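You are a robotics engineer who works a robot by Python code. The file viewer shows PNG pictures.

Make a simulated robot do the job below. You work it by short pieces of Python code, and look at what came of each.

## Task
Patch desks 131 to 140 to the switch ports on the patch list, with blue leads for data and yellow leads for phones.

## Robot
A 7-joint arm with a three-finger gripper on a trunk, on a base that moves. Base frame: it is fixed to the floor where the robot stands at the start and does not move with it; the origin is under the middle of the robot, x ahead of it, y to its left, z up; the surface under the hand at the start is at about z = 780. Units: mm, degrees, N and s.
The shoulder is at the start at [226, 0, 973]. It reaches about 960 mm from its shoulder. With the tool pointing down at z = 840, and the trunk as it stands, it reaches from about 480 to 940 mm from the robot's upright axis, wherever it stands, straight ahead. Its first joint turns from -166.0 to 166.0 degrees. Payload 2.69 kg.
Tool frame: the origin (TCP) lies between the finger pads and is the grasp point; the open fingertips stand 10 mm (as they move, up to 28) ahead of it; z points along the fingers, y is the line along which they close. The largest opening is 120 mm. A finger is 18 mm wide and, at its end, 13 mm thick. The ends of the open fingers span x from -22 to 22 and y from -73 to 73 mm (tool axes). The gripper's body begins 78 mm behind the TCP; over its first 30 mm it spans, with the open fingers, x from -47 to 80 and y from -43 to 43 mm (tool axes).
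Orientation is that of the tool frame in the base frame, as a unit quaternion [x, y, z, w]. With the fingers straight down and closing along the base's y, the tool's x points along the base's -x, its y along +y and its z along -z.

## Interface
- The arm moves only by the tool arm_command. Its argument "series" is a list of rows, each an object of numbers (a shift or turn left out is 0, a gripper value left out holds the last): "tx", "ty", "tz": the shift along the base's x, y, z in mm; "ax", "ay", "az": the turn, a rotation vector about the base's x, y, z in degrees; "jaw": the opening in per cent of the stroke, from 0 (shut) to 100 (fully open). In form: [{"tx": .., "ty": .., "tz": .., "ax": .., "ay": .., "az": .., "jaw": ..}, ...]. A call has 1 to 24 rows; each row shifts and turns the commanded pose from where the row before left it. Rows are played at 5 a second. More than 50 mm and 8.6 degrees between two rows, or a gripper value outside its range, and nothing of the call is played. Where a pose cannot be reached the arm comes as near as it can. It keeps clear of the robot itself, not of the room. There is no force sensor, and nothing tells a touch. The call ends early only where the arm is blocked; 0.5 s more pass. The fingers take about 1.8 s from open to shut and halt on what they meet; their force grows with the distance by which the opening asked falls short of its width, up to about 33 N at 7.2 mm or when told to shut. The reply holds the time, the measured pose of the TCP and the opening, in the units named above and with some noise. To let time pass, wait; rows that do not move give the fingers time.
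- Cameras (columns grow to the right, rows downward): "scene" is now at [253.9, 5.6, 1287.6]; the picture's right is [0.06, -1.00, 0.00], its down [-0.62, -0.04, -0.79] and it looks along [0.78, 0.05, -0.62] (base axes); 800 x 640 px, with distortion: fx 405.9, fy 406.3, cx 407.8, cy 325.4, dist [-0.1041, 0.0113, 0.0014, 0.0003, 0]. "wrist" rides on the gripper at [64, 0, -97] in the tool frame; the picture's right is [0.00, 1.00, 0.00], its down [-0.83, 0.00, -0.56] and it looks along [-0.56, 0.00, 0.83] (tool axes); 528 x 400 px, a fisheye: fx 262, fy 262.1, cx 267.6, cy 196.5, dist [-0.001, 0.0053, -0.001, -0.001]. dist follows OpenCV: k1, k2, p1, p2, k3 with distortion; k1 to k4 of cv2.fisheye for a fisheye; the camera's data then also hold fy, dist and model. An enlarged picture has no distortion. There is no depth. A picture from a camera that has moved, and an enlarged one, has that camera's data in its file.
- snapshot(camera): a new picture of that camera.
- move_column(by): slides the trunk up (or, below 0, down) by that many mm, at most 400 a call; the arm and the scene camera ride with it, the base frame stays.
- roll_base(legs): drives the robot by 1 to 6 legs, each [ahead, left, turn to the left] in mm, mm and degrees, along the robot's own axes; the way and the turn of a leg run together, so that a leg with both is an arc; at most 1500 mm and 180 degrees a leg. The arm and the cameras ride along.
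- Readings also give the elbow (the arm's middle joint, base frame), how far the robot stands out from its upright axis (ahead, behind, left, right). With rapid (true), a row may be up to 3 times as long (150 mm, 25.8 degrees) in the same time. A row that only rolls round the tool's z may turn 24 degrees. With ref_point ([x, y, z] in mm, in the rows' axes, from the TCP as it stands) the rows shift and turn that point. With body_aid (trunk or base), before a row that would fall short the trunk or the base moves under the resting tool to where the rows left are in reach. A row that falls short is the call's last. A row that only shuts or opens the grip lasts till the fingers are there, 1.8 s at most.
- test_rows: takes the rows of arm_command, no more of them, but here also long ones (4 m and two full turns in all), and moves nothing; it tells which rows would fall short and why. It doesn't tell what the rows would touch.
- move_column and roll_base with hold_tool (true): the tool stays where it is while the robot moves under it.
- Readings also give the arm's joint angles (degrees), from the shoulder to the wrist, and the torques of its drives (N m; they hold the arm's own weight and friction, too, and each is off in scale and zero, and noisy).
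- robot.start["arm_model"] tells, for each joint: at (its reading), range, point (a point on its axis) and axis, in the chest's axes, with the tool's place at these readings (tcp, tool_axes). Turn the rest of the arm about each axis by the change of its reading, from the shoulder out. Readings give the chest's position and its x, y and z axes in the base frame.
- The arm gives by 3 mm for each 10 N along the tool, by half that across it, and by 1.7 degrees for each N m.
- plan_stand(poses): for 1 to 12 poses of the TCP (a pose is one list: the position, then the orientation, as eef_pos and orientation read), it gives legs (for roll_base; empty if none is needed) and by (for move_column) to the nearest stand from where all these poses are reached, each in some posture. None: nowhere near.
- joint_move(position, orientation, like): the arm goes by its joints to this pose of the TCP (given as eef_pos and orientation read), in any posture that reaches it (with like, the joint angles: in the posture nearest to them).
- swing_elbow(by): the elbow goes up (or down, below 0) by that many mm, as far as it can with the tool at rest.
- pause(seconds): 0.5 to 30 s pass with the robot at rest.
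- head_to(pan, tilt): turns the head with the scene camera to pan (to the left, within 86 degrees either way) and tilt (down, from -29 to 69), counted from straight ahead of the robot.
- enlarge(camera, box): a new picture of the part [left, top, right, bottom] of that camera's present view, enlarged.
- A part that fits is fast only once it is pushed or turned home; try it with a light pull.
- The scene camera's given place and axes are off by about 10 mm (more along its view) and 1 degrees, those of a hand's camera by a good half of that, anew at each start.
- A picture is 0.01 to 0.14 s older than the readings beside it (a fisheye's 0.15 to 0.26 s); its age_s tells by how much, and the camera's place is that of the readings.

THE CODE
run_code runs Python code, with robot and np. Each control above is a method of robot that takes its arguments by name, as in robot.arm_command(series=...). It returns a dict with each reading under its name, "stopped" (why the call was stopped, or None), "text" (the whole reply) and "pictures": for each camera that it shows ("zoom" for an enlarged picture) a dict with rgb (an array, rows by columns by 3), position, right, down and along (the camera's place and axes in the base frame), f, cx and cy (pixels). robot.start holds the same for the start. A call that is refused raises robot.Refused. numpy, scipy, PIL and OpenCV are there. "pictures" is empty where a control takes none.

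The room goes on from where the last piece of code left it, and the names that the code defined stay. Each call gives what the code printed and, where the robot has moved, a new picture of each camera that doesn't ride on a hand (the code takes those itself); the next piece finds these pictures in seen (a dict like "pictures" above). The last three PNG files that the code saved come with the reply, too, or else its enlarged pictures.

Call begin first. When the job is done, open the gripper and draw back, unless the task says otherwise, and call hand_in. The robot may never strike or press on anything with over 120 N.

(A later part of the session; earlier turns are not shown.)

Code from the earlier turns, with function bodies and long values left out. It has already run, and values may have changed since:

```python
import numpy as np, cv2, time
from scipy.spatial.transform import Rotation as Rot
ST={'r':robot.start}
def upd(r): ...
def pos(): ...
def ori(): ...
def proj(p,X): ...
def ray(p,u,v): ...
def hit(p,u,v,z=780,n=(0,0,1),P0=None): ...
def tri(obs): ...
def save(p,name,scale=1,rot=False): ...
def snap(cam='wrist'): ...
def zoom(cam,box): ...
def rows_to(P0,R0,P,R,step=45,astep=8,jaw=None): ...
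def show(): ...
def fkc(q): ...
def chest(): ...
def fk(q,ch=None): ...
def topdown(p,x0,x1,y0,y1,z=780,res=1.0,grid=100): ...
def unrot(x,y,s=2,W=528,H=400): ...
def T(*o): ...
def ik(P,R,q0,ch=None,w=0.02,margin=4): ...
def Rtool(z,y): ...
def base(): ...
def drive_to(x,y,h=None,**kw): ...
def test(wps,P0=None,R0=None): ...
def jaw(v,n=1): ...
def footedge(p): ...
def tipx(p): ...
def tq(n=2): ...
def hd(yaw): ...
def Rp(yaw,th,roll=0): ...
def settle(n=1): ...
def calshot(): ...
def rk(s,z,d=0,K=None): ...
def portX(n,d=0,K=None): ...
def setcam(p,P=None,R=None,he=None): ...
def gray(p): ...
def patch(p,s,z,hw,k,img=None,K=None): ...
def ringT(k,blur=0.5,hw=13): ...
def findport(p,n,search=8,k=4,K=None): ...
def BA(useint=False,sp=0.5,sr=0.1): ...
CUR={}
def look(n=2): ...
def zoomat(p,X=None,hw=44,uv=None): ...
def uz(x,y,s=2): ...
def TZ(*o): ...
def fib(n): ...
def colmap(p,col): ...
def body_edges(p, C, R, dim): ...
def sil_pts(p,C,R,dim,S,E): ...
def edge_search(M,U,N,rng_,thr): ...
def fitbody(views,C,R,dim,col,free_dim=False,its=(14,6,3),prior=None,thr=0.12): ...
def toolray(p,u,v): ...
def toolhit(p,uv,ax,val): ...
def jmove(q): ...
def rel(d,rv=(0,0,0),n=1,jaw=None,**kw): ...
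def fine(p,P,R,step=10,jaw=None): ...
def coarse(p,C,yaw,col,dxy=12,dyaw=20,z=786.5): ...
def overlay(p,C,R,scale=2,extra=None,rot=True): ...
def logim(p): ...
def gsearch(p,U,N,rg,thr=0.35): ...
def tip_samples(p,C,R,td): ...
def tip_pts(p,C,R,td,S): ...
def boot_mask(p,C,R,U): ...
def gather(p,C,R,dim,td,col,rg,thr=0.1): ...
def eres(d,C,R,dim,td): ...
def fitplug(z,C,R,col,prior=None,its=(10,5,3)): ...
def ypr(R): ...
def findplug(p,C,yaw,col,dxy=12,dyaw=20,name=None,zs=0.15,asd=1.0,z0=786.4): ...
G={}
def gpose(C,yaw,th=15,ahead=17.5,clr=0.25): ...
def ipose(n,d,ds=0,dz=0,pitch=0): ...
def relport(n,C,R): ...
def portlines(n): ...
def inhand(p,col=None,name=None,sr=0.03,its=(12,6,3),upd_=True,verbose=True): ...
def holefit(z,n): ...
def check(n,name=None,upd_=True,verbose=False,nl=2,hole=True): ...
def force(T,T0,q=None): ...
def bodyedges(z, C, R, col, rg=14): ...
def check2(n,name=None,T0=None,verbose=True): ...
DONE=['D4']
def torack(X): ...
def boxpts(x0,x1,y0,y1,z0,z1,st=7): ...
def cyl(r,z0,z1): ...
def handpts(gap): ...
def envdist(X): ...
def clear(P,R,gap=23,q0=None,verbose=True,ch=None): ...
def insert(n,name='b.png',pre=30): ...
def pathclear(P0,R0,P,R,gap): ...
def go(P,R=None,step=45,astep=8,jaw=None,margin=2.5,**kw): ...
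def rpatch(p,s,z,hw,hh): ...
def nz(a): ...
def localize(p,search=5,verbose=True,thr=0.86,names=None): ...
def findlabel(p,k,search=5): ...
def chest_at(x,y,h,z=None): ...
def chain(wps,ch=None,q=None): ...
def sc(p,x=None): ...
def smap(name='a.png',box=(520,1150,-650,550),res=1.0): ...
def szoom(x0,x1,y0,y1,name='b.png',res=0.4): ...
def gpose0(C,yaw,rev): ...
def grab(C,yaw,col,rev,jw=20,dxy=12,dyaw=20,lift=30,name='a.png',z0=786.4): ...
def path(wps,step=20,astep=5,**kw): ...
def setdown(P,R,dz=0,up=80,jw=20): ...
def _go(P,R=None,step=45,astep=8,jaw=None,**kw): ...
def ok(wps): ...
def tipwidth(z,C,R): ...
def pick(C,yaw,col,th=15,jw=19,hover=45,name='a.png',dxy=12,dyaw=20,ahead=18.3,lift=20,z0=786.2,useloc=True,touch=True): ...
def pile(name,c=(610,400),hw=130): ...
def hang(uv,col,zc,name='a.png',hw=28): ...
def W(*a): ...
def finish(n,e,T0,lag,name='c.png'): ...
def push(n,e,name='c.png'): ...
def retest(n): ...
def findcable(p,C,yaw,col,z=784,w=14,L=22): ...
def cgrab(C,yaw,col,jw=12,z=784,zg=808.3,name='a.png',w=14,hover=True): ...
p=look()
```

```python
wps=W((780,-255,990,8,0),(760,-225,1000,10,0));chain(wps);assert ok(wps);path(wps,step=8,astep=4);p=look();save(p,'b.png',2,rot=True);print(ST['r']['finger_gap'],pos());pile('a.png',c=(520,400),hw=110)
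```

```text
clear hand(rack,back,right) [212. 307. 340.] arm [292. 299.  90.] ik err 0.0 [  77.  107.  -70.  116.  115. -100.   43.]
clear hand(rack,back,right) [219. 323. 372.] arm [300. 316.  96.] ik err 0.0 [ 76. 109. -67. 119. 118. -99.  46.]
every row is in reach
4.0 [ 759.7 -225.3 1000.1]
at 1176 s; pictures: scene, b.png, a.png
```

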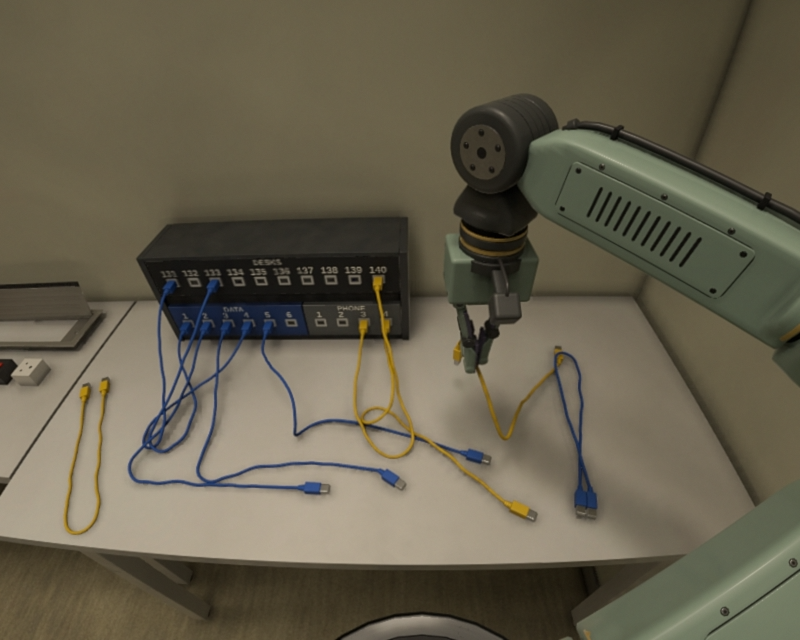

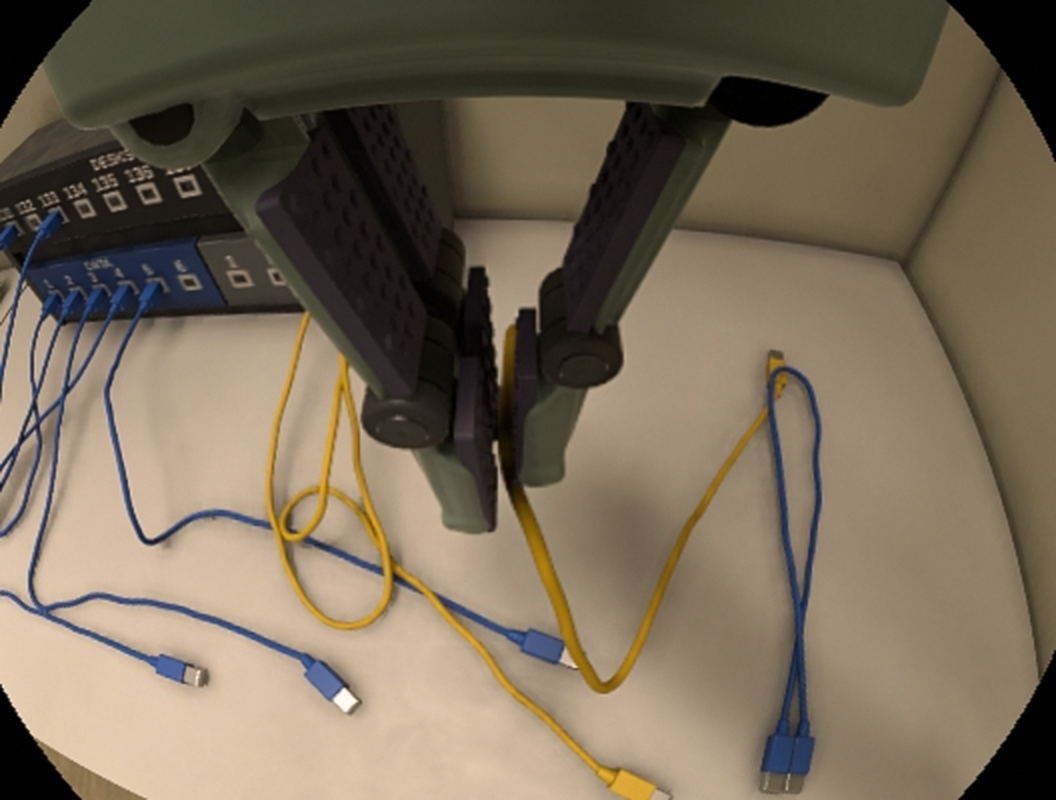

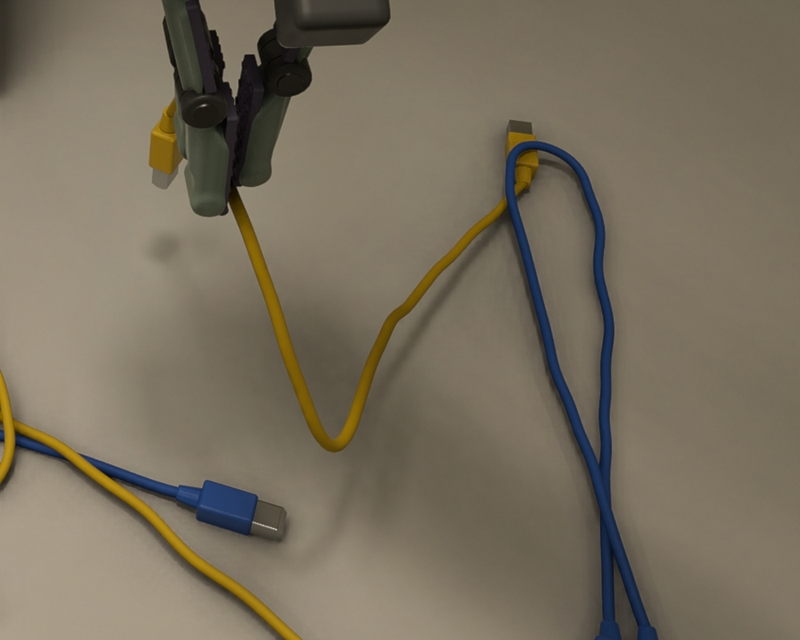

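```python
wps=W((715,-205,1040,10,0),(695,-185,1090,10,0));chain(wps);assert ok(wps);path(wps,step=8,astep=4);p=look();save(p,'b.png',2,rot=True);print(ST['r']['finger_gap'],pos());pile('a.png',c=(520,400),hw=110)
```

```text
clear hand(rack,back,right) [258. 365. 398.] arm [352. 358. 102.] ik err 0.0 [  78.  113.  -59.  122.  126. -101.   51.]
clear hand(rack,back,right) [283. 382. 420.] arm [398. 375. 118.] ik err 0.0 [  76.  117.  -53.  119.  133. -104.   54.]
every row is in reach
3.5 [ 693.9 -184.6 1090.8]
at 1181 s; pictures: scene, b.png, a.png
```

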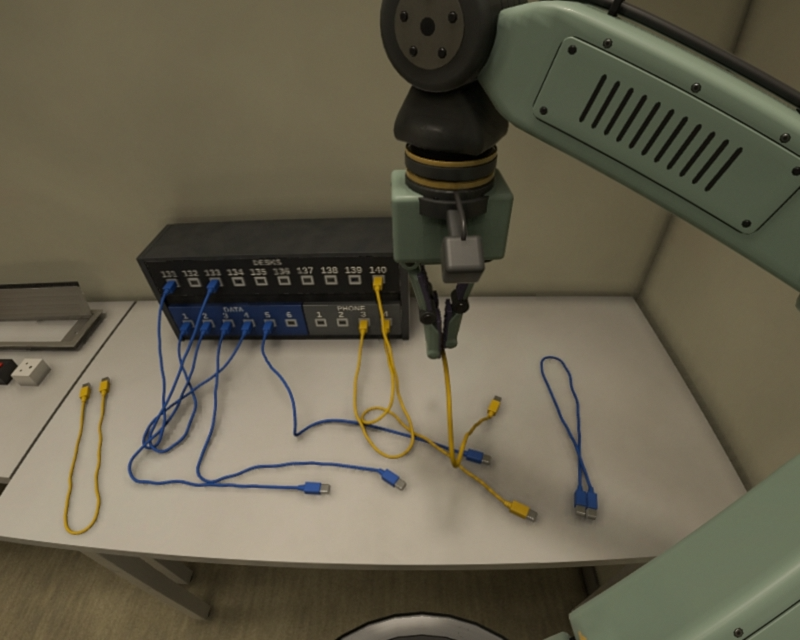

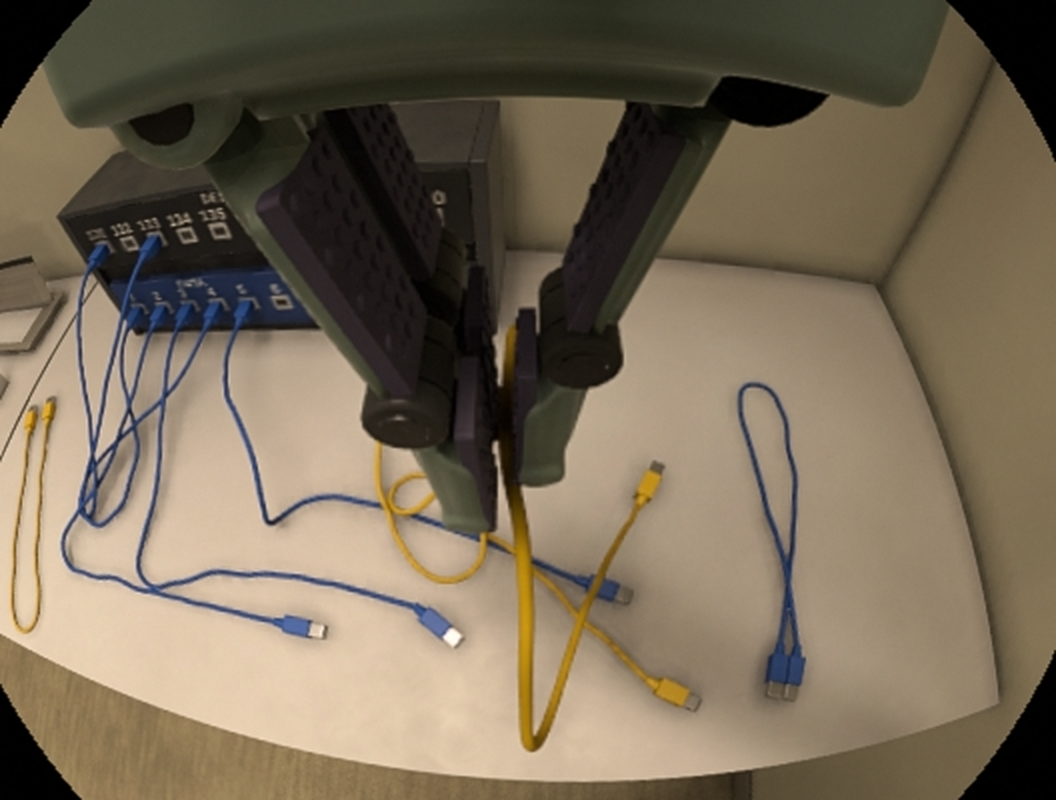

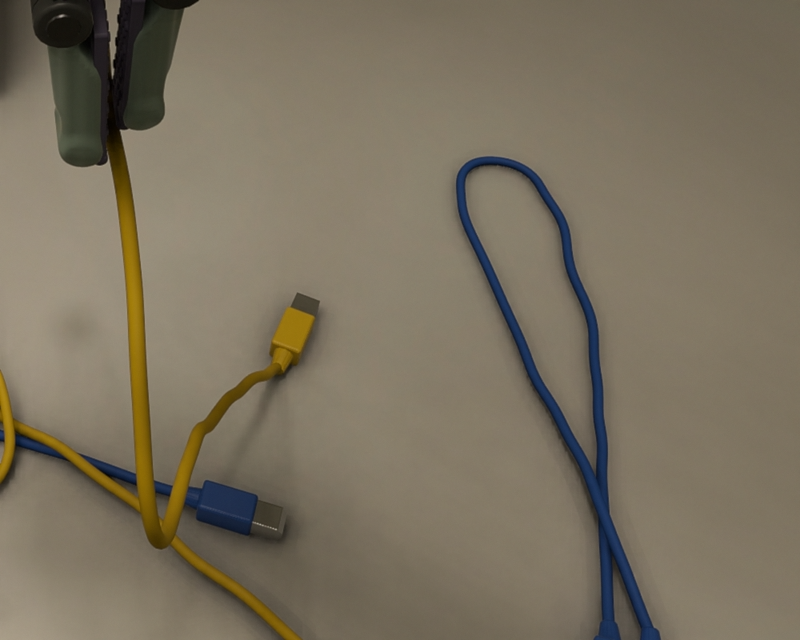

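```python
wps=W((730,-90,1070,12,0),(780,10,1030,15,0),(830,48,985,15,0));chain(wps);assert ok(wps);path(wps,step=10,astep=4);settle(3);p=look();save(p,'b.png',2,rot=True);print(ST['r']['finger_gap'],pos());pile('a.png',c=(380,380),hw=130)
```

```text
clear hand(rack,back,right) [232. 335. 510.] arm [351. 329. 170.] ik err 0.0 [  58.  119.  -63.  113.  128. -100.   62.]
clear hand(rack,back,right) [164. 272. 602.] arm [283. 267. 249.] ik err 0.0 [ 37. 118. -76. 103. 121. -96.  62.]
clear hand(rack,back,right) [108. 218. 634.] arm [217. 212. 287.] ik err 0.0 [ 28. 114. -84.  94. 115. -94.  59.]
every row is in reach
3.5 [830.1  48.5 985. ]
at 1192 s; pictures: scene, b.png, a.png
```

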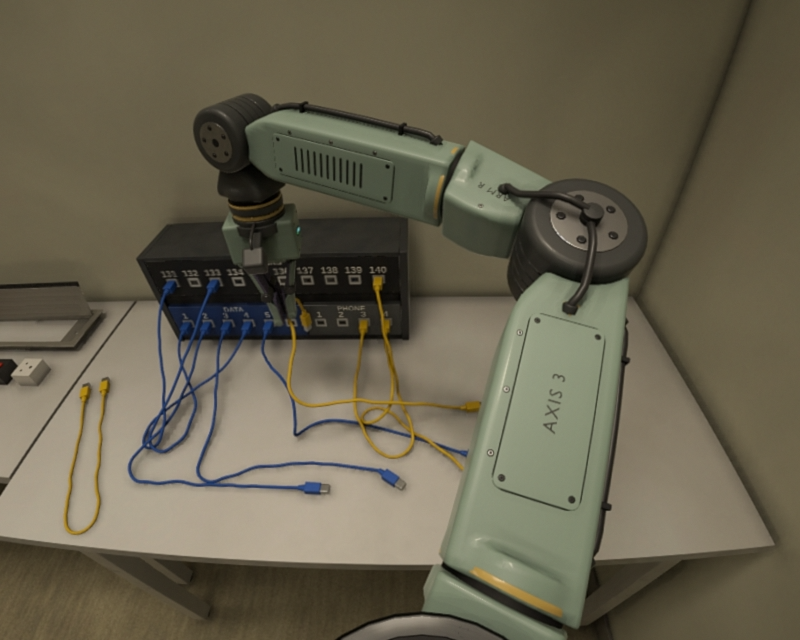

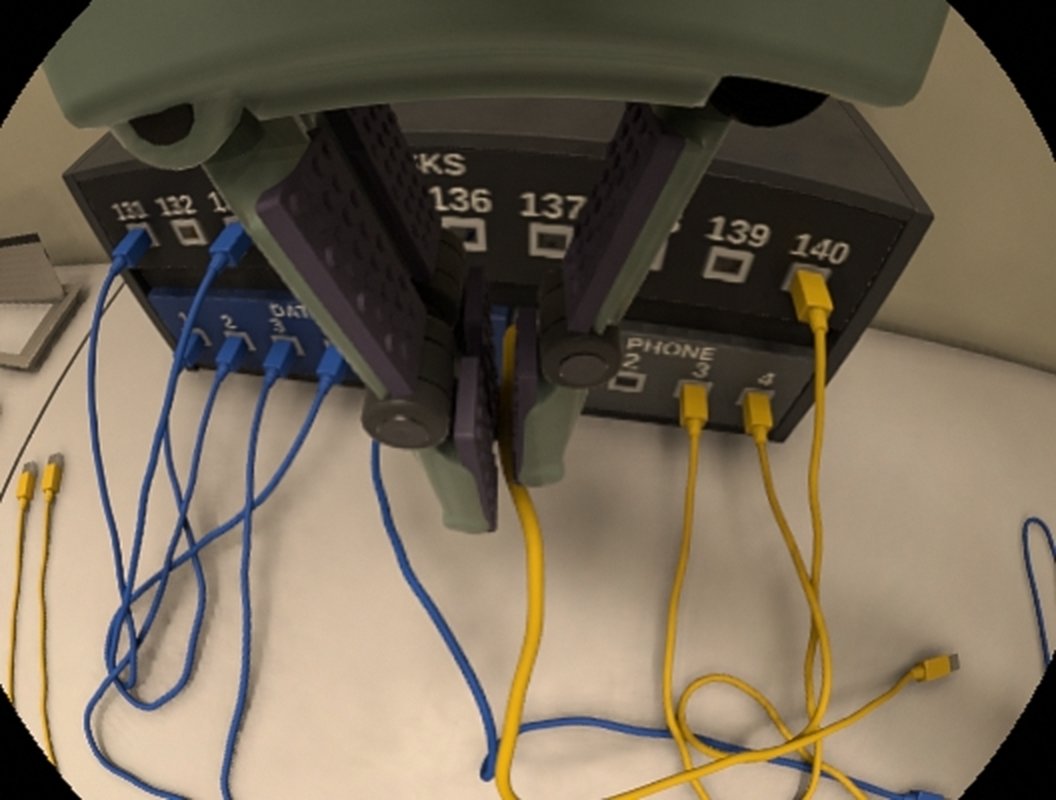

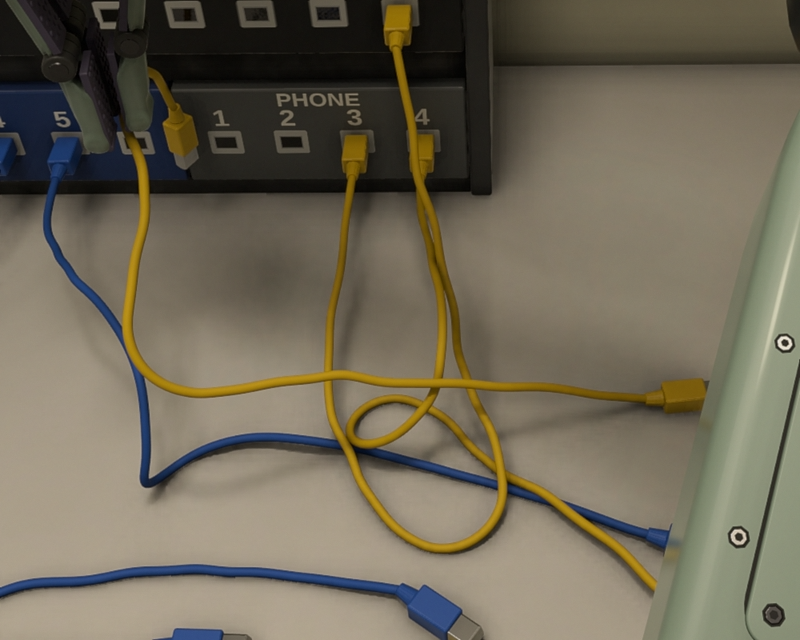

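```python
b=hang((305,320),'y',880,hw=24)
```

```text
0 [927.95  69.42 861.81] axis [-0.02 -0.01 -1.  ] flat normal yaw 170 n63+2 inl45 med0.37
30 [838.08  24.63 947.78] axis [ 0.14  0.07 -0.99] flat normal yaw 30 n50+6 inl37 med0.55
60 [929.7   70.3  860.53] axis [ 0.02  0.   -1.  ] flat normal yaw 68 n68+7 inl67 med0.31
90 [930.02  70.48 860.22] axis [ 0.02  0.   -1.  ] flat normal yaw 68 n68+7 inl67 med0.29
120 [818.88  15.1  962.83] axis [ 0.53  0.35 -0.77] flat normal yaw 120 n55+6 inl30 med1.37
150 [919.49  65.23 869.92] axis [-0.12 -0.06 -0.99] flat normal yaw 155 n58+16 inl63 med0.32
at 1192 s; pictures: a.png
```

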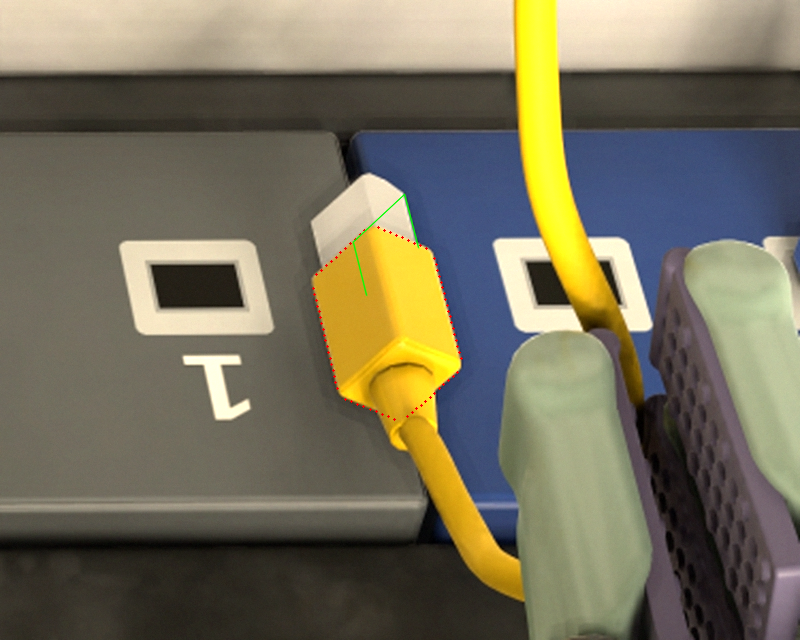

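```python
wps=W((798,72,985,15,0),(798,70,932,15,0),(785,42,900,20,0),(778,5,865,30,0),(778,-25,835,40,0));chain(wps);assert ok(wps);path(wps,step=7,astep=3);p=look();save(p,'b.png',2,rot=True);print(ST['r']['finger_gap'],pos());pile('a.png',c=(330,380),hw=100)
```

```text
clear hand(rack,back,right) [137. 246. 661.] arm [231. 241. 299.] ik err 0.0 [ 26. 112. -80.  97. 113. -96.  66.]
clear hand(rack,back,right) [114. 247. 659.] arm [189. 241. 291.] ik err 0.0 [ 26. 108. -84. 101. 109. -92.  68.]
clear hand(rack,back,right) [123. 262. 631.] arm [177. 258. 261.] ik err 0.0 [ 31. 105. -85. 108. 106. -90.  64.]
clear hand(rack,back,right) [133. 272. 593.] arm [165. 269. 226.] ik err 0.0 [ 37. 102. -87. 115. 102. -88.  54.]
clear hand(rack,back,right) [137. 276. 557.] arm [154. 273. 200.] ik err 0.0 [ 42. 100. -89. 118.  99. -86.  43.]
every row is in reach
4.0 [775.8 -25.5 834.8]
at 1203 s; pictures: scene, b.png, a.png
```

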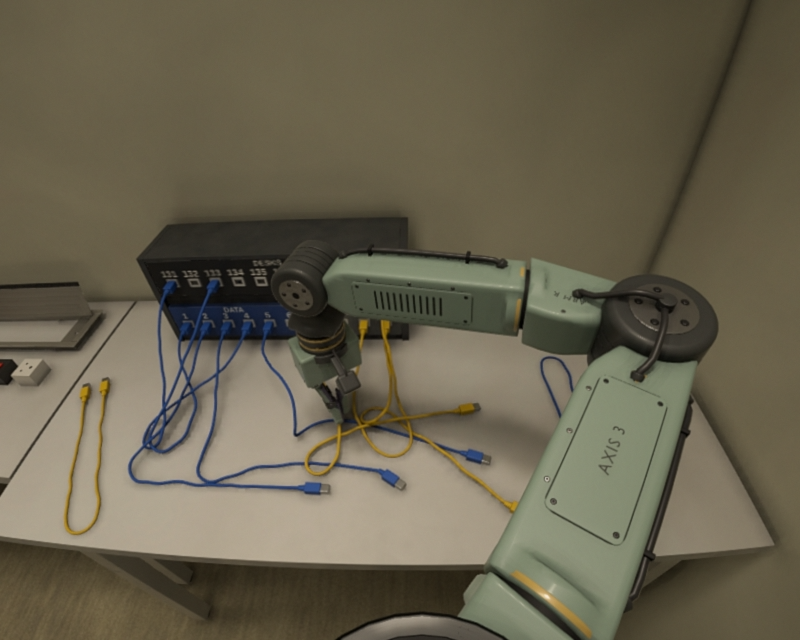

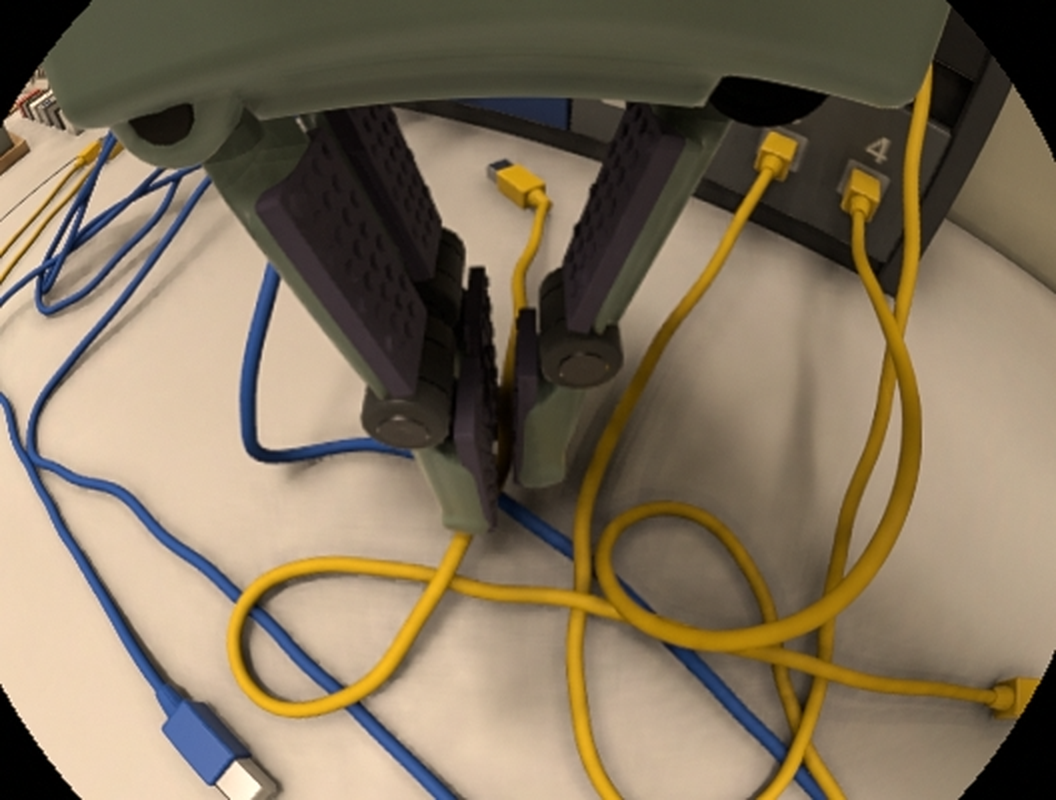

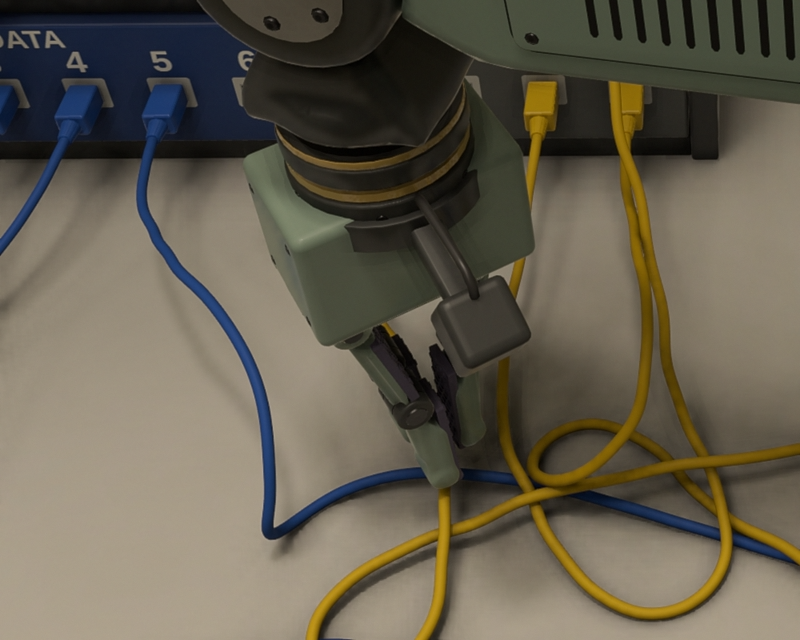

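```python
go(pos()+[-24,-8,-12],step=5);jaw(12);rel([0,0,40],n=4);wps=W((800,10,930,40,10));chain(wps);path(wps,step=25,jaw=19);p=look();save(p,'b.png',2,rot=True);print(pos())
```

```text
clear hand(rack,back,right) [130. 263. 578.] arm [213. 281. 210.] ik err 0.0 [ 41. 105. -79. 115. 101. -86.  43.]
[801.1   9.9 928.1]
at 1208 s; pictures: scene, b.png
```

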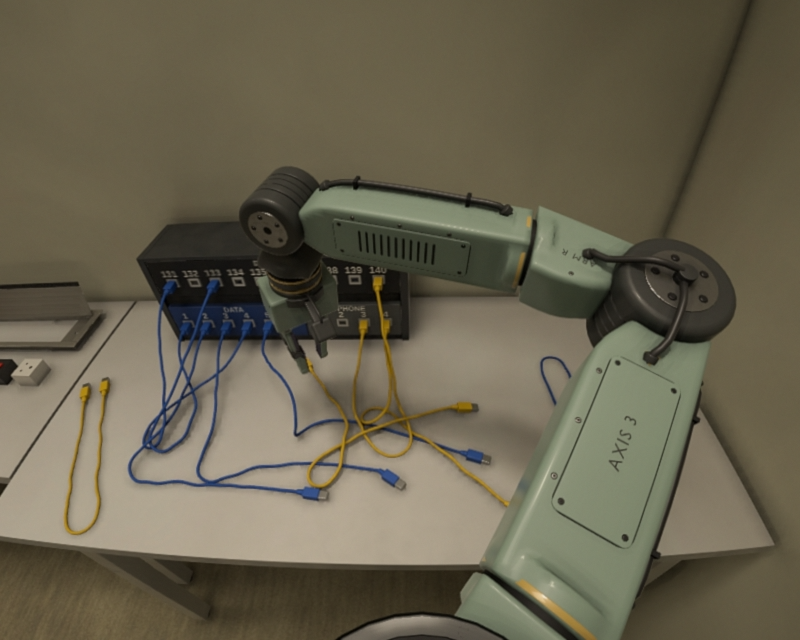

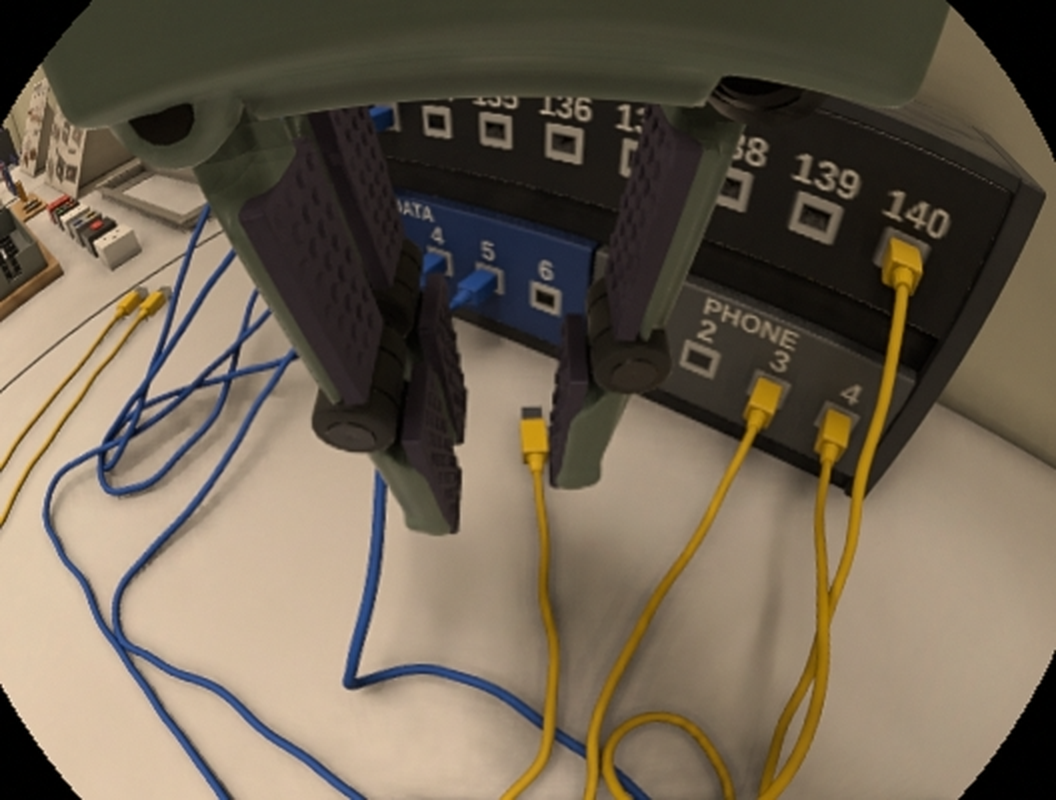

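```python
p=localize(look());C=hit(p,528-535/2,400-438/2,788);print(C)
C,R,z=findplug(p,C,45,'y',12,24,name='a.png');yaw=ypr(R)[0];Pg,Rg=gpose(C,yaw,15,18.3)
wps=[(Pg+[0,0,45],Rg),(Pg,Rg)];chain(wps);assert ok(wps)
pick(C,yaw,'y')
```

```text
loc 14 marks [ 0.14  0.69 -0.09  0.04  0.01 -0.1 ] rms 0.04
[889.44  71.87 788.  ]
plug [888.66  71.77 786.42] ypr [43.78  1.16 -1.32] score 2.00 n50+21 inl65 med0.32
clear hand(rack,back,right) [ 48. 187. 606.] arm [111. 214. 246.] ik err 0.0 [ 33.  97. -88. 104.  89. -78.  35.]
clear hand(rack,back,right) [ 48. 187. 606.] arm [ 88. 214. 245.] ik err 0.0 [ 33.  94. -92. 104.  85. -75.  35.]
every row is in reach
plug [888.56  71.76 786.04] ypr [43.54  0.51 -0.36] score 2.00 n57+21 inl75 med0.24
plug [888.55  71.73 785.85] ypr [43.55  0.   -0.32] score 2.00 n71+21 inl84 med0.39
plug [888.55  71.78 786.14] ypr [43.66  0.73 -0.17] score 2.00 n69+21 inl82 med0.44
at grip: err fwd,lat,z [ 0.25 -0.6   0.65] read z 812.9 F [-0.97 -0.47 -2.47] touched True
gap 14.5
  in hand: moved [0.3  0.13 0.33] [-0.27  0.29 -0.01] tool [-10.72   1.13  30.39] n83+21 tipmed0.29 med0.32
   plug ypr in tool [-0.27  0.65 -0.01]
at 1220 s; pictures: scene, a.png
```

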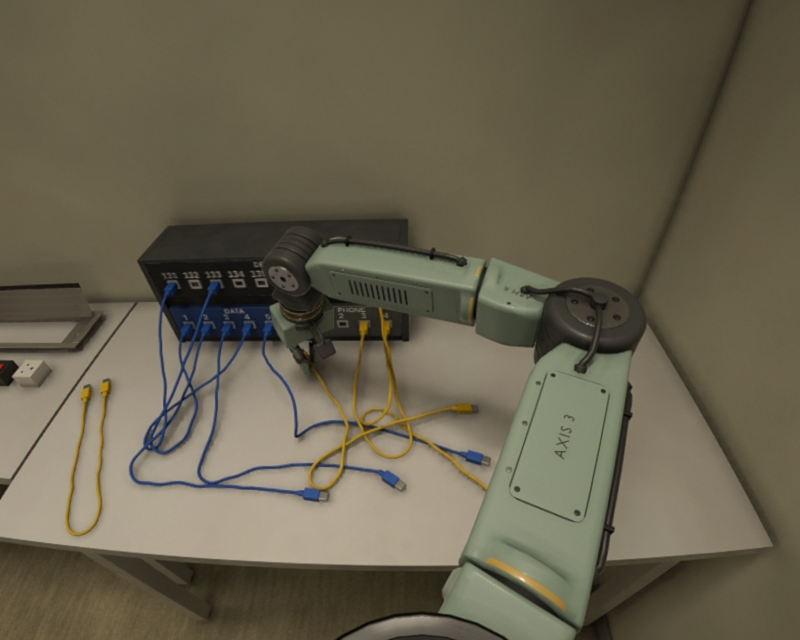

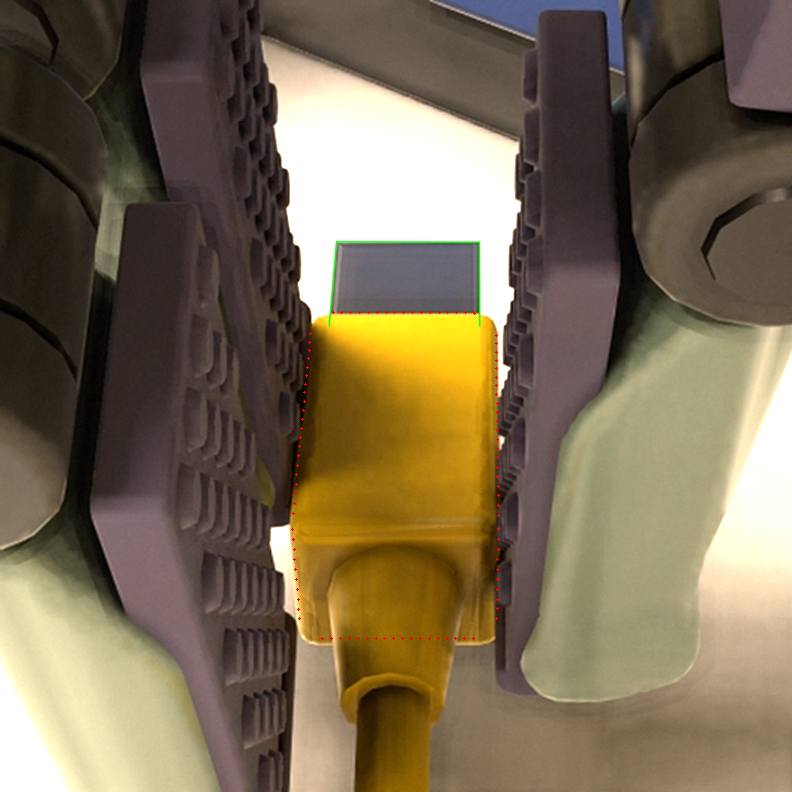

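```python
wps=W((868,35,856,25,15))+[ipose('P2',45)];chain(wps);assert ok(wps);path(wps,step=15,astep=5)
print(insert('P2'));print(DONE);save(snap(),'c.png',2,rot=True)
```

```text
clear hand(rack,back,right) [ 63. 202. 601.] arm [127. 234. 235.] ik err 0.0 [ 36.  98. -89. 109.  86. -80.  56.]
clear hand(rack,back,right) [ 60. 199. 584.] arm [128. 236. 224.] ik err 0.0 [ 38. 100. -89. 110.  84. -82.  73.]
every row is in reach
  in hand: moved [-0.2   0.   -0.21] [ 0.11 -1.38 -0.  ] tool [-10.47   1.13  30.54] n85+11 tipmed0.11 med0.63
P2 d,s,z [29.75 -0.78  0.7 ] ypr [ 0.02 -1.64 -0.08] tool [-10.47   1.13  30.54] np 9 hole [nan nan nan] T [ 1.37 26.41  8.44 -1.   -0.55  0.15]
P2 d,s,z [ 5.57 -0.89 -0.89] ypr [ 0.07 -0.24 -0.03] tool [-10.44   1.1   30.56] np 7 hole [ 0.37 -0.53  0.12] T [ 1.49 28.    8.48 -1.11 -0.54  0.21]
P2 d,s,z [ 2.45 -0.03 -1.09] ypr [-0.09  0.27 -0.  ] tool [-10.44   1.1   30.56] np 6 hole [ 0.33 -0.47  0.11] T [ 1.61 28.32  8.44 -0.98 -0.52  0.18]
P2 d,s,z [ 1.45 -0.07 -0.06] ypr [-0.12  0.27 -0.04] tool [-10.45   1.08  30.56] np 6 hole [ 0.32 -0.47  0.2 ] T [ 1.46 28.11  8.34 -1.04 -0.53  0.21]
P2 d,s,z [-0.39  0.35  0.93] ypr [-0.14  0.31 -0.06] slip [-0.08  0.17] np 6 F [-0.07  0.01  0.07]
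P2 d,s,z [-2.06  0.3   0.85] ypr [-0.12  0.27 -0.04] slip [-0.62  0.07] np 6 F [-0.14 -0.01  0.34]
P2 d,s,z [-3.46  0.82  0.77] ypr [-0.23  0.4  -0.12] slip [-0.62  0.09] np 6 F [2.16 1.66 0.34]
P2 d,s,z [-5.67  0.82  0.69] ypr [-0.17  0.62 -0.09] slip [-0.63  0.11] np 6 F [3.59 1.54 0.01]
P2 d,s,z [-7.82  0.78  0.71] ypr [-0.17  0.85 -0.11] slip [-0.63  0.11] np 6 F [6.75 2.01 0.19]
P2 d,s,z [-9.41  0.92  0.56] ypr [-0.19  0.97 -0.13] slip [-0.67  0.06] np 6 F [11.82  3.3  -1.86]
P2 d,s,z [-12.59   0.9    0.37] ypr [-0.19  0.89 -0.16] slip [-0.72  0.05] np 6 F [10.23  3.38 -1.48]
P2 d,s,z [-13.22   0.9    0.28] ypr [-0.13  0.96 -0.17] slip [-0.7   0.07] np 6 F [11.72  3.85 -1.31]
P2 d,s,z [-13.33   0.94   0.18] ypr [-0.09  1.13 -0.19] slip [-0.7   0.06] np 6 F [15.4   4.6  -1.54]
P2 d,s,z [-13.25   0.89   0.48] ypr [-0.13  0.28 -0.05] slip [-0.69  0.06] np 6 F [-2.89 -0.05  1.17]
P2 d,s,z [-13.24   0.87   0.45] ypr [-0.1   0.07  0.  ] slip [-0.69  0.04] np 6 F [-6.48 -0.96  1.39]
SEATED P2 depth 13.33 pull 6.5 N
True
['D4', 'D1', 'D2', '131', 'D3', '133', 'D5', 'P4', 'P3', '140', 'P2']
at 1250 s; pictures: scene, b.png, c.png
```

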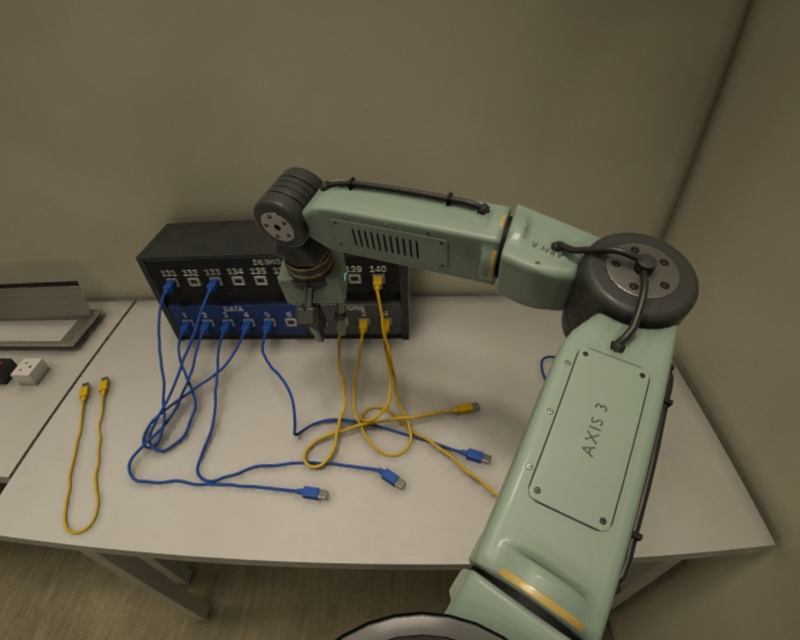

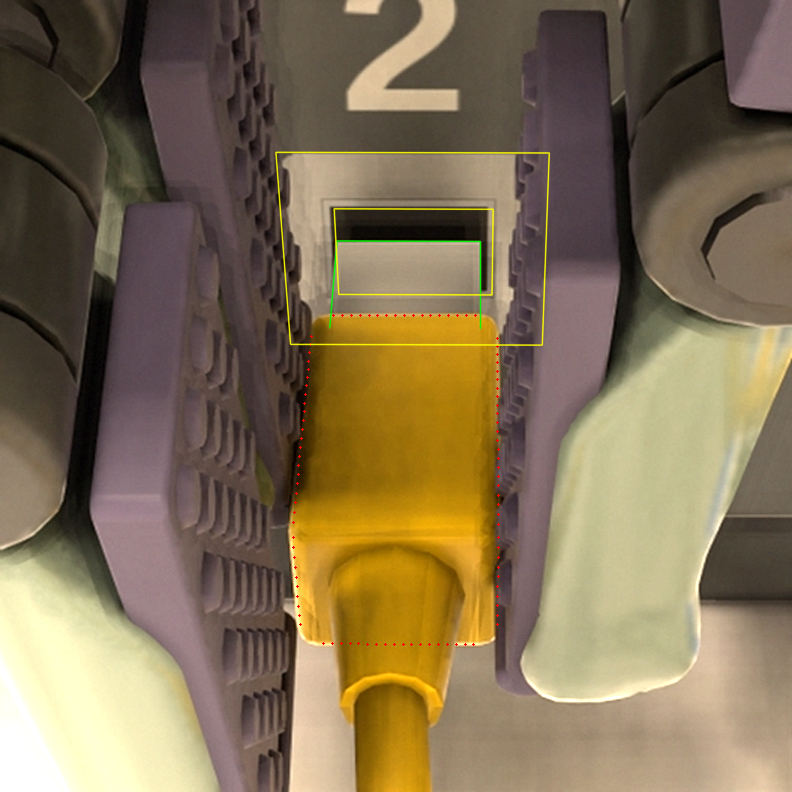

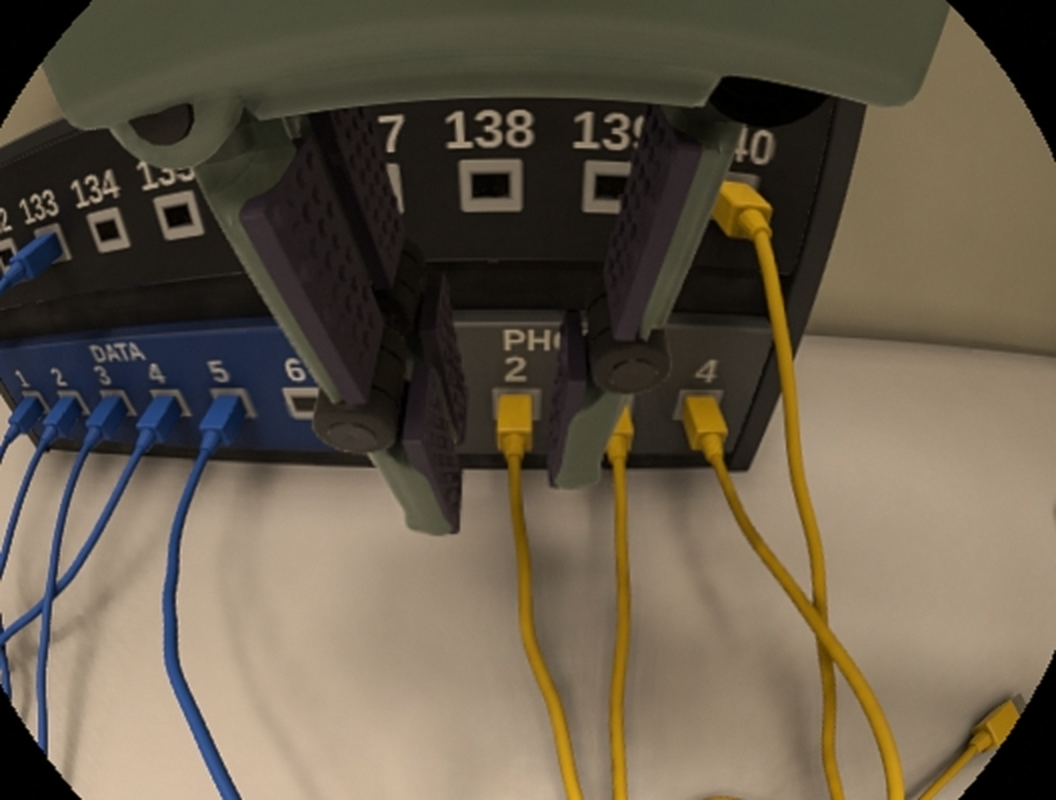

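```python
def sfind(u,v,yaw,col,name='a.png',hw=25,dy=30):
    S=sc(snap('scene'));z=sc(zoom('scene',[u-hw,v-hw*.8,u+hw,v+hw*.8]));C=hit(S,float(u),float(v),786)
    b=coarse(z,C,yaw,col,12,dy)
    C,R,inf=fitplug(z,b[1],Rot.from_euler('z',b[2],degrees=True),col,lambda c,r:[(c[2]-786.3)/1]);print(C,ypr(R),inf,'score',b[0])
    overlay(z,C,R,1).save(name);return C,ypr(R)[0]
C,yaw=sfind(465,408,-80,'y');Pg,Rg=gpose(C,yaw,15,18.3)
wps=W((840,0,980,0,15),(810,-120,990,-40,15))+[(Pg+[0,0,120],Rg),(Pg+[0,0,45],Rg),(Pg,Rg)];chain(wps);print(ok(wps))
```

```text
[ 820.63 -225.04  788.06] [-70.14   1.54  -2.11] n77+21 inl94 med0.20 score 1.9517305
clear hand(rack,back,right) [ 93. 232. 588.] arm [237. 269. 230.] ik err 0.0 [ 39. 111. -77. 109.  99. -92.  80.]
clear hand(rack,back,right) [131. 270. 481.] arm [262. 294. 171.] ik err 0.0 [ 55. 116. -75. 117. 106. -96. 112.]
clear hand(rack,back,right) [148. 272. 400.] arm [207. 274. 137.] ik err 0.0 [ 63. 115. -83. 118. 104. -94. 132.]
clear hand(rack,back,right) [146. 272. 400.] arm [162. 274. 130.] ik err 0.0 [ 62. 109. -92. 122.  95. -89. 136.]
clear hand(rack,back,right) [144. 272. 400.] arm [145. 274. 129.] ik err 0.0 [ 60. 106. -97. 122.  90. -86. 138.]
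every row is in reach
True
at 1250 s; pictures: scene, a.png
```

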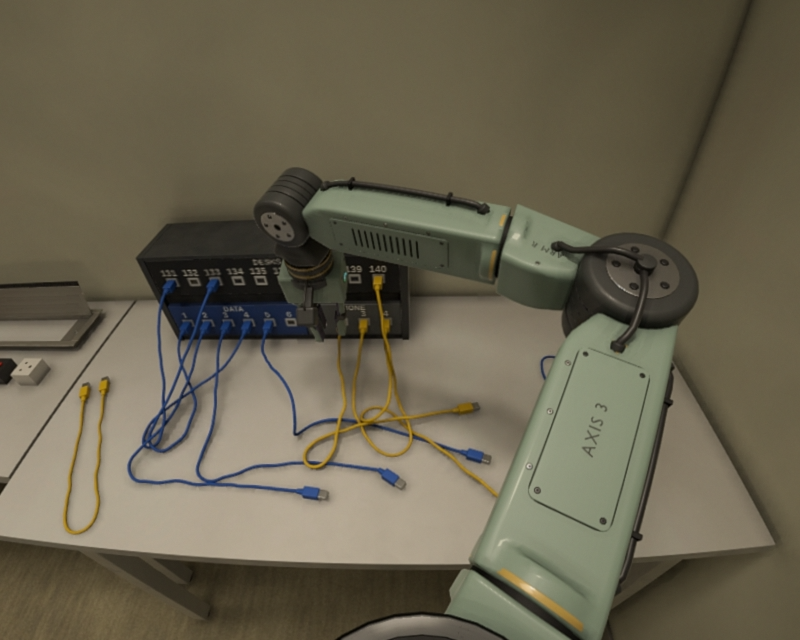

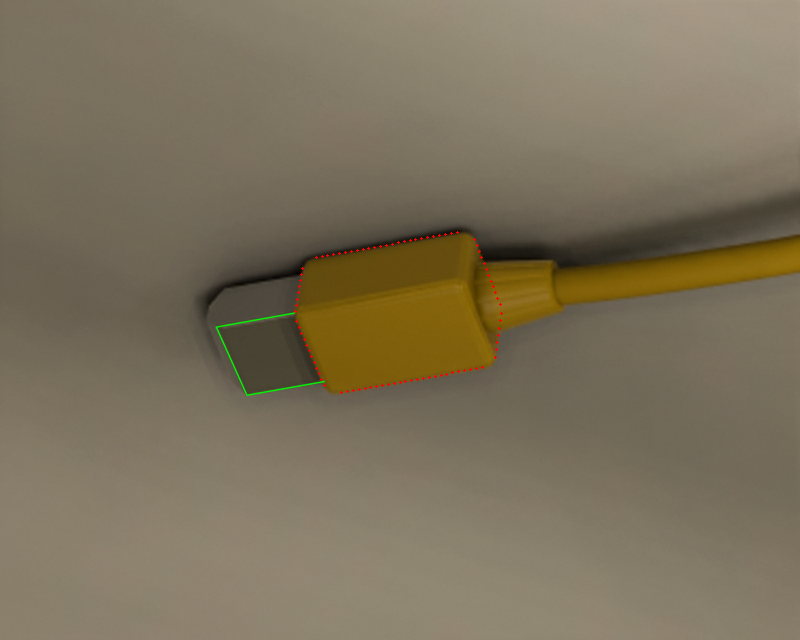

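```python
path(wps[:3],step=35,astep=8);pick(C,yaw,'y')
wps=W((760,-200,900,-60,15),(720,-150,1050,-35,20),(720,-60,1150,-10,25));chain(wps);assert ok(wps);path(wps,step=15,astep=4);settle();pile('b.png',c=(340,380),hw=150)
```

```text
plug [ 823.66 -225.39  786.03] ypr [-69.82   1.19  -0.34] score 2.00 n58+21 inl79 med0.23
plug [ 822.58 -225.16  786.3 ] ypr [-69.76   1.17  -0.57] score 2.00 n71+21 inl84 med0.24
plug [ 823.22 -226.15  786.17] ypr [-69.77   1.57   0.12] score 2.00 n68+21 inl87 med0.13
at grip: err fwd,lat,z [ 1.58 -0.7  -0.3 ] read z 811.3 F [ 0.48  0.51 -4.51] touched True
plug [ 822.39 -225.    786.15] ypr [-69.83   1.52  -0.73] score 2.00 n69+21 inl86 med0.23
at grip: err fwd,lat,z [-0.38  0.78 -0.3 ] read z 811.6 F [ 0.52  0.52 -4.32] touched True
gap 15.0
  in hand: moved [1.25 0.25 1.37] [-0.15  7.01  0.02] tool [-13.05   1.25  28.78] n76+21 tipmed0.34 med0.62
   plug ypr in tool [-0.15  7.77  0.02]
clear hand(rack,back,right) [193. 325. 412.] arm [237. 336. 111.] ik err 0.0 [ 67. 107. -80. 131.  98. -96. 132.]
clear hand(rack,back,right) [229. 362. 465.] arm [378. 406. 140.] ik err 0.0 [  63.  114.  -55.  129.  112. -107.  114.]
clear hand(rack,back,right) [263. 352. 548.] arm [447. 430. 204.] ik err 0.0 [  50.  122.  -48.  117.  113. -110.   95.]
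every row is in reach
at 1278 s; pictures: scene, a.png, b.png
```

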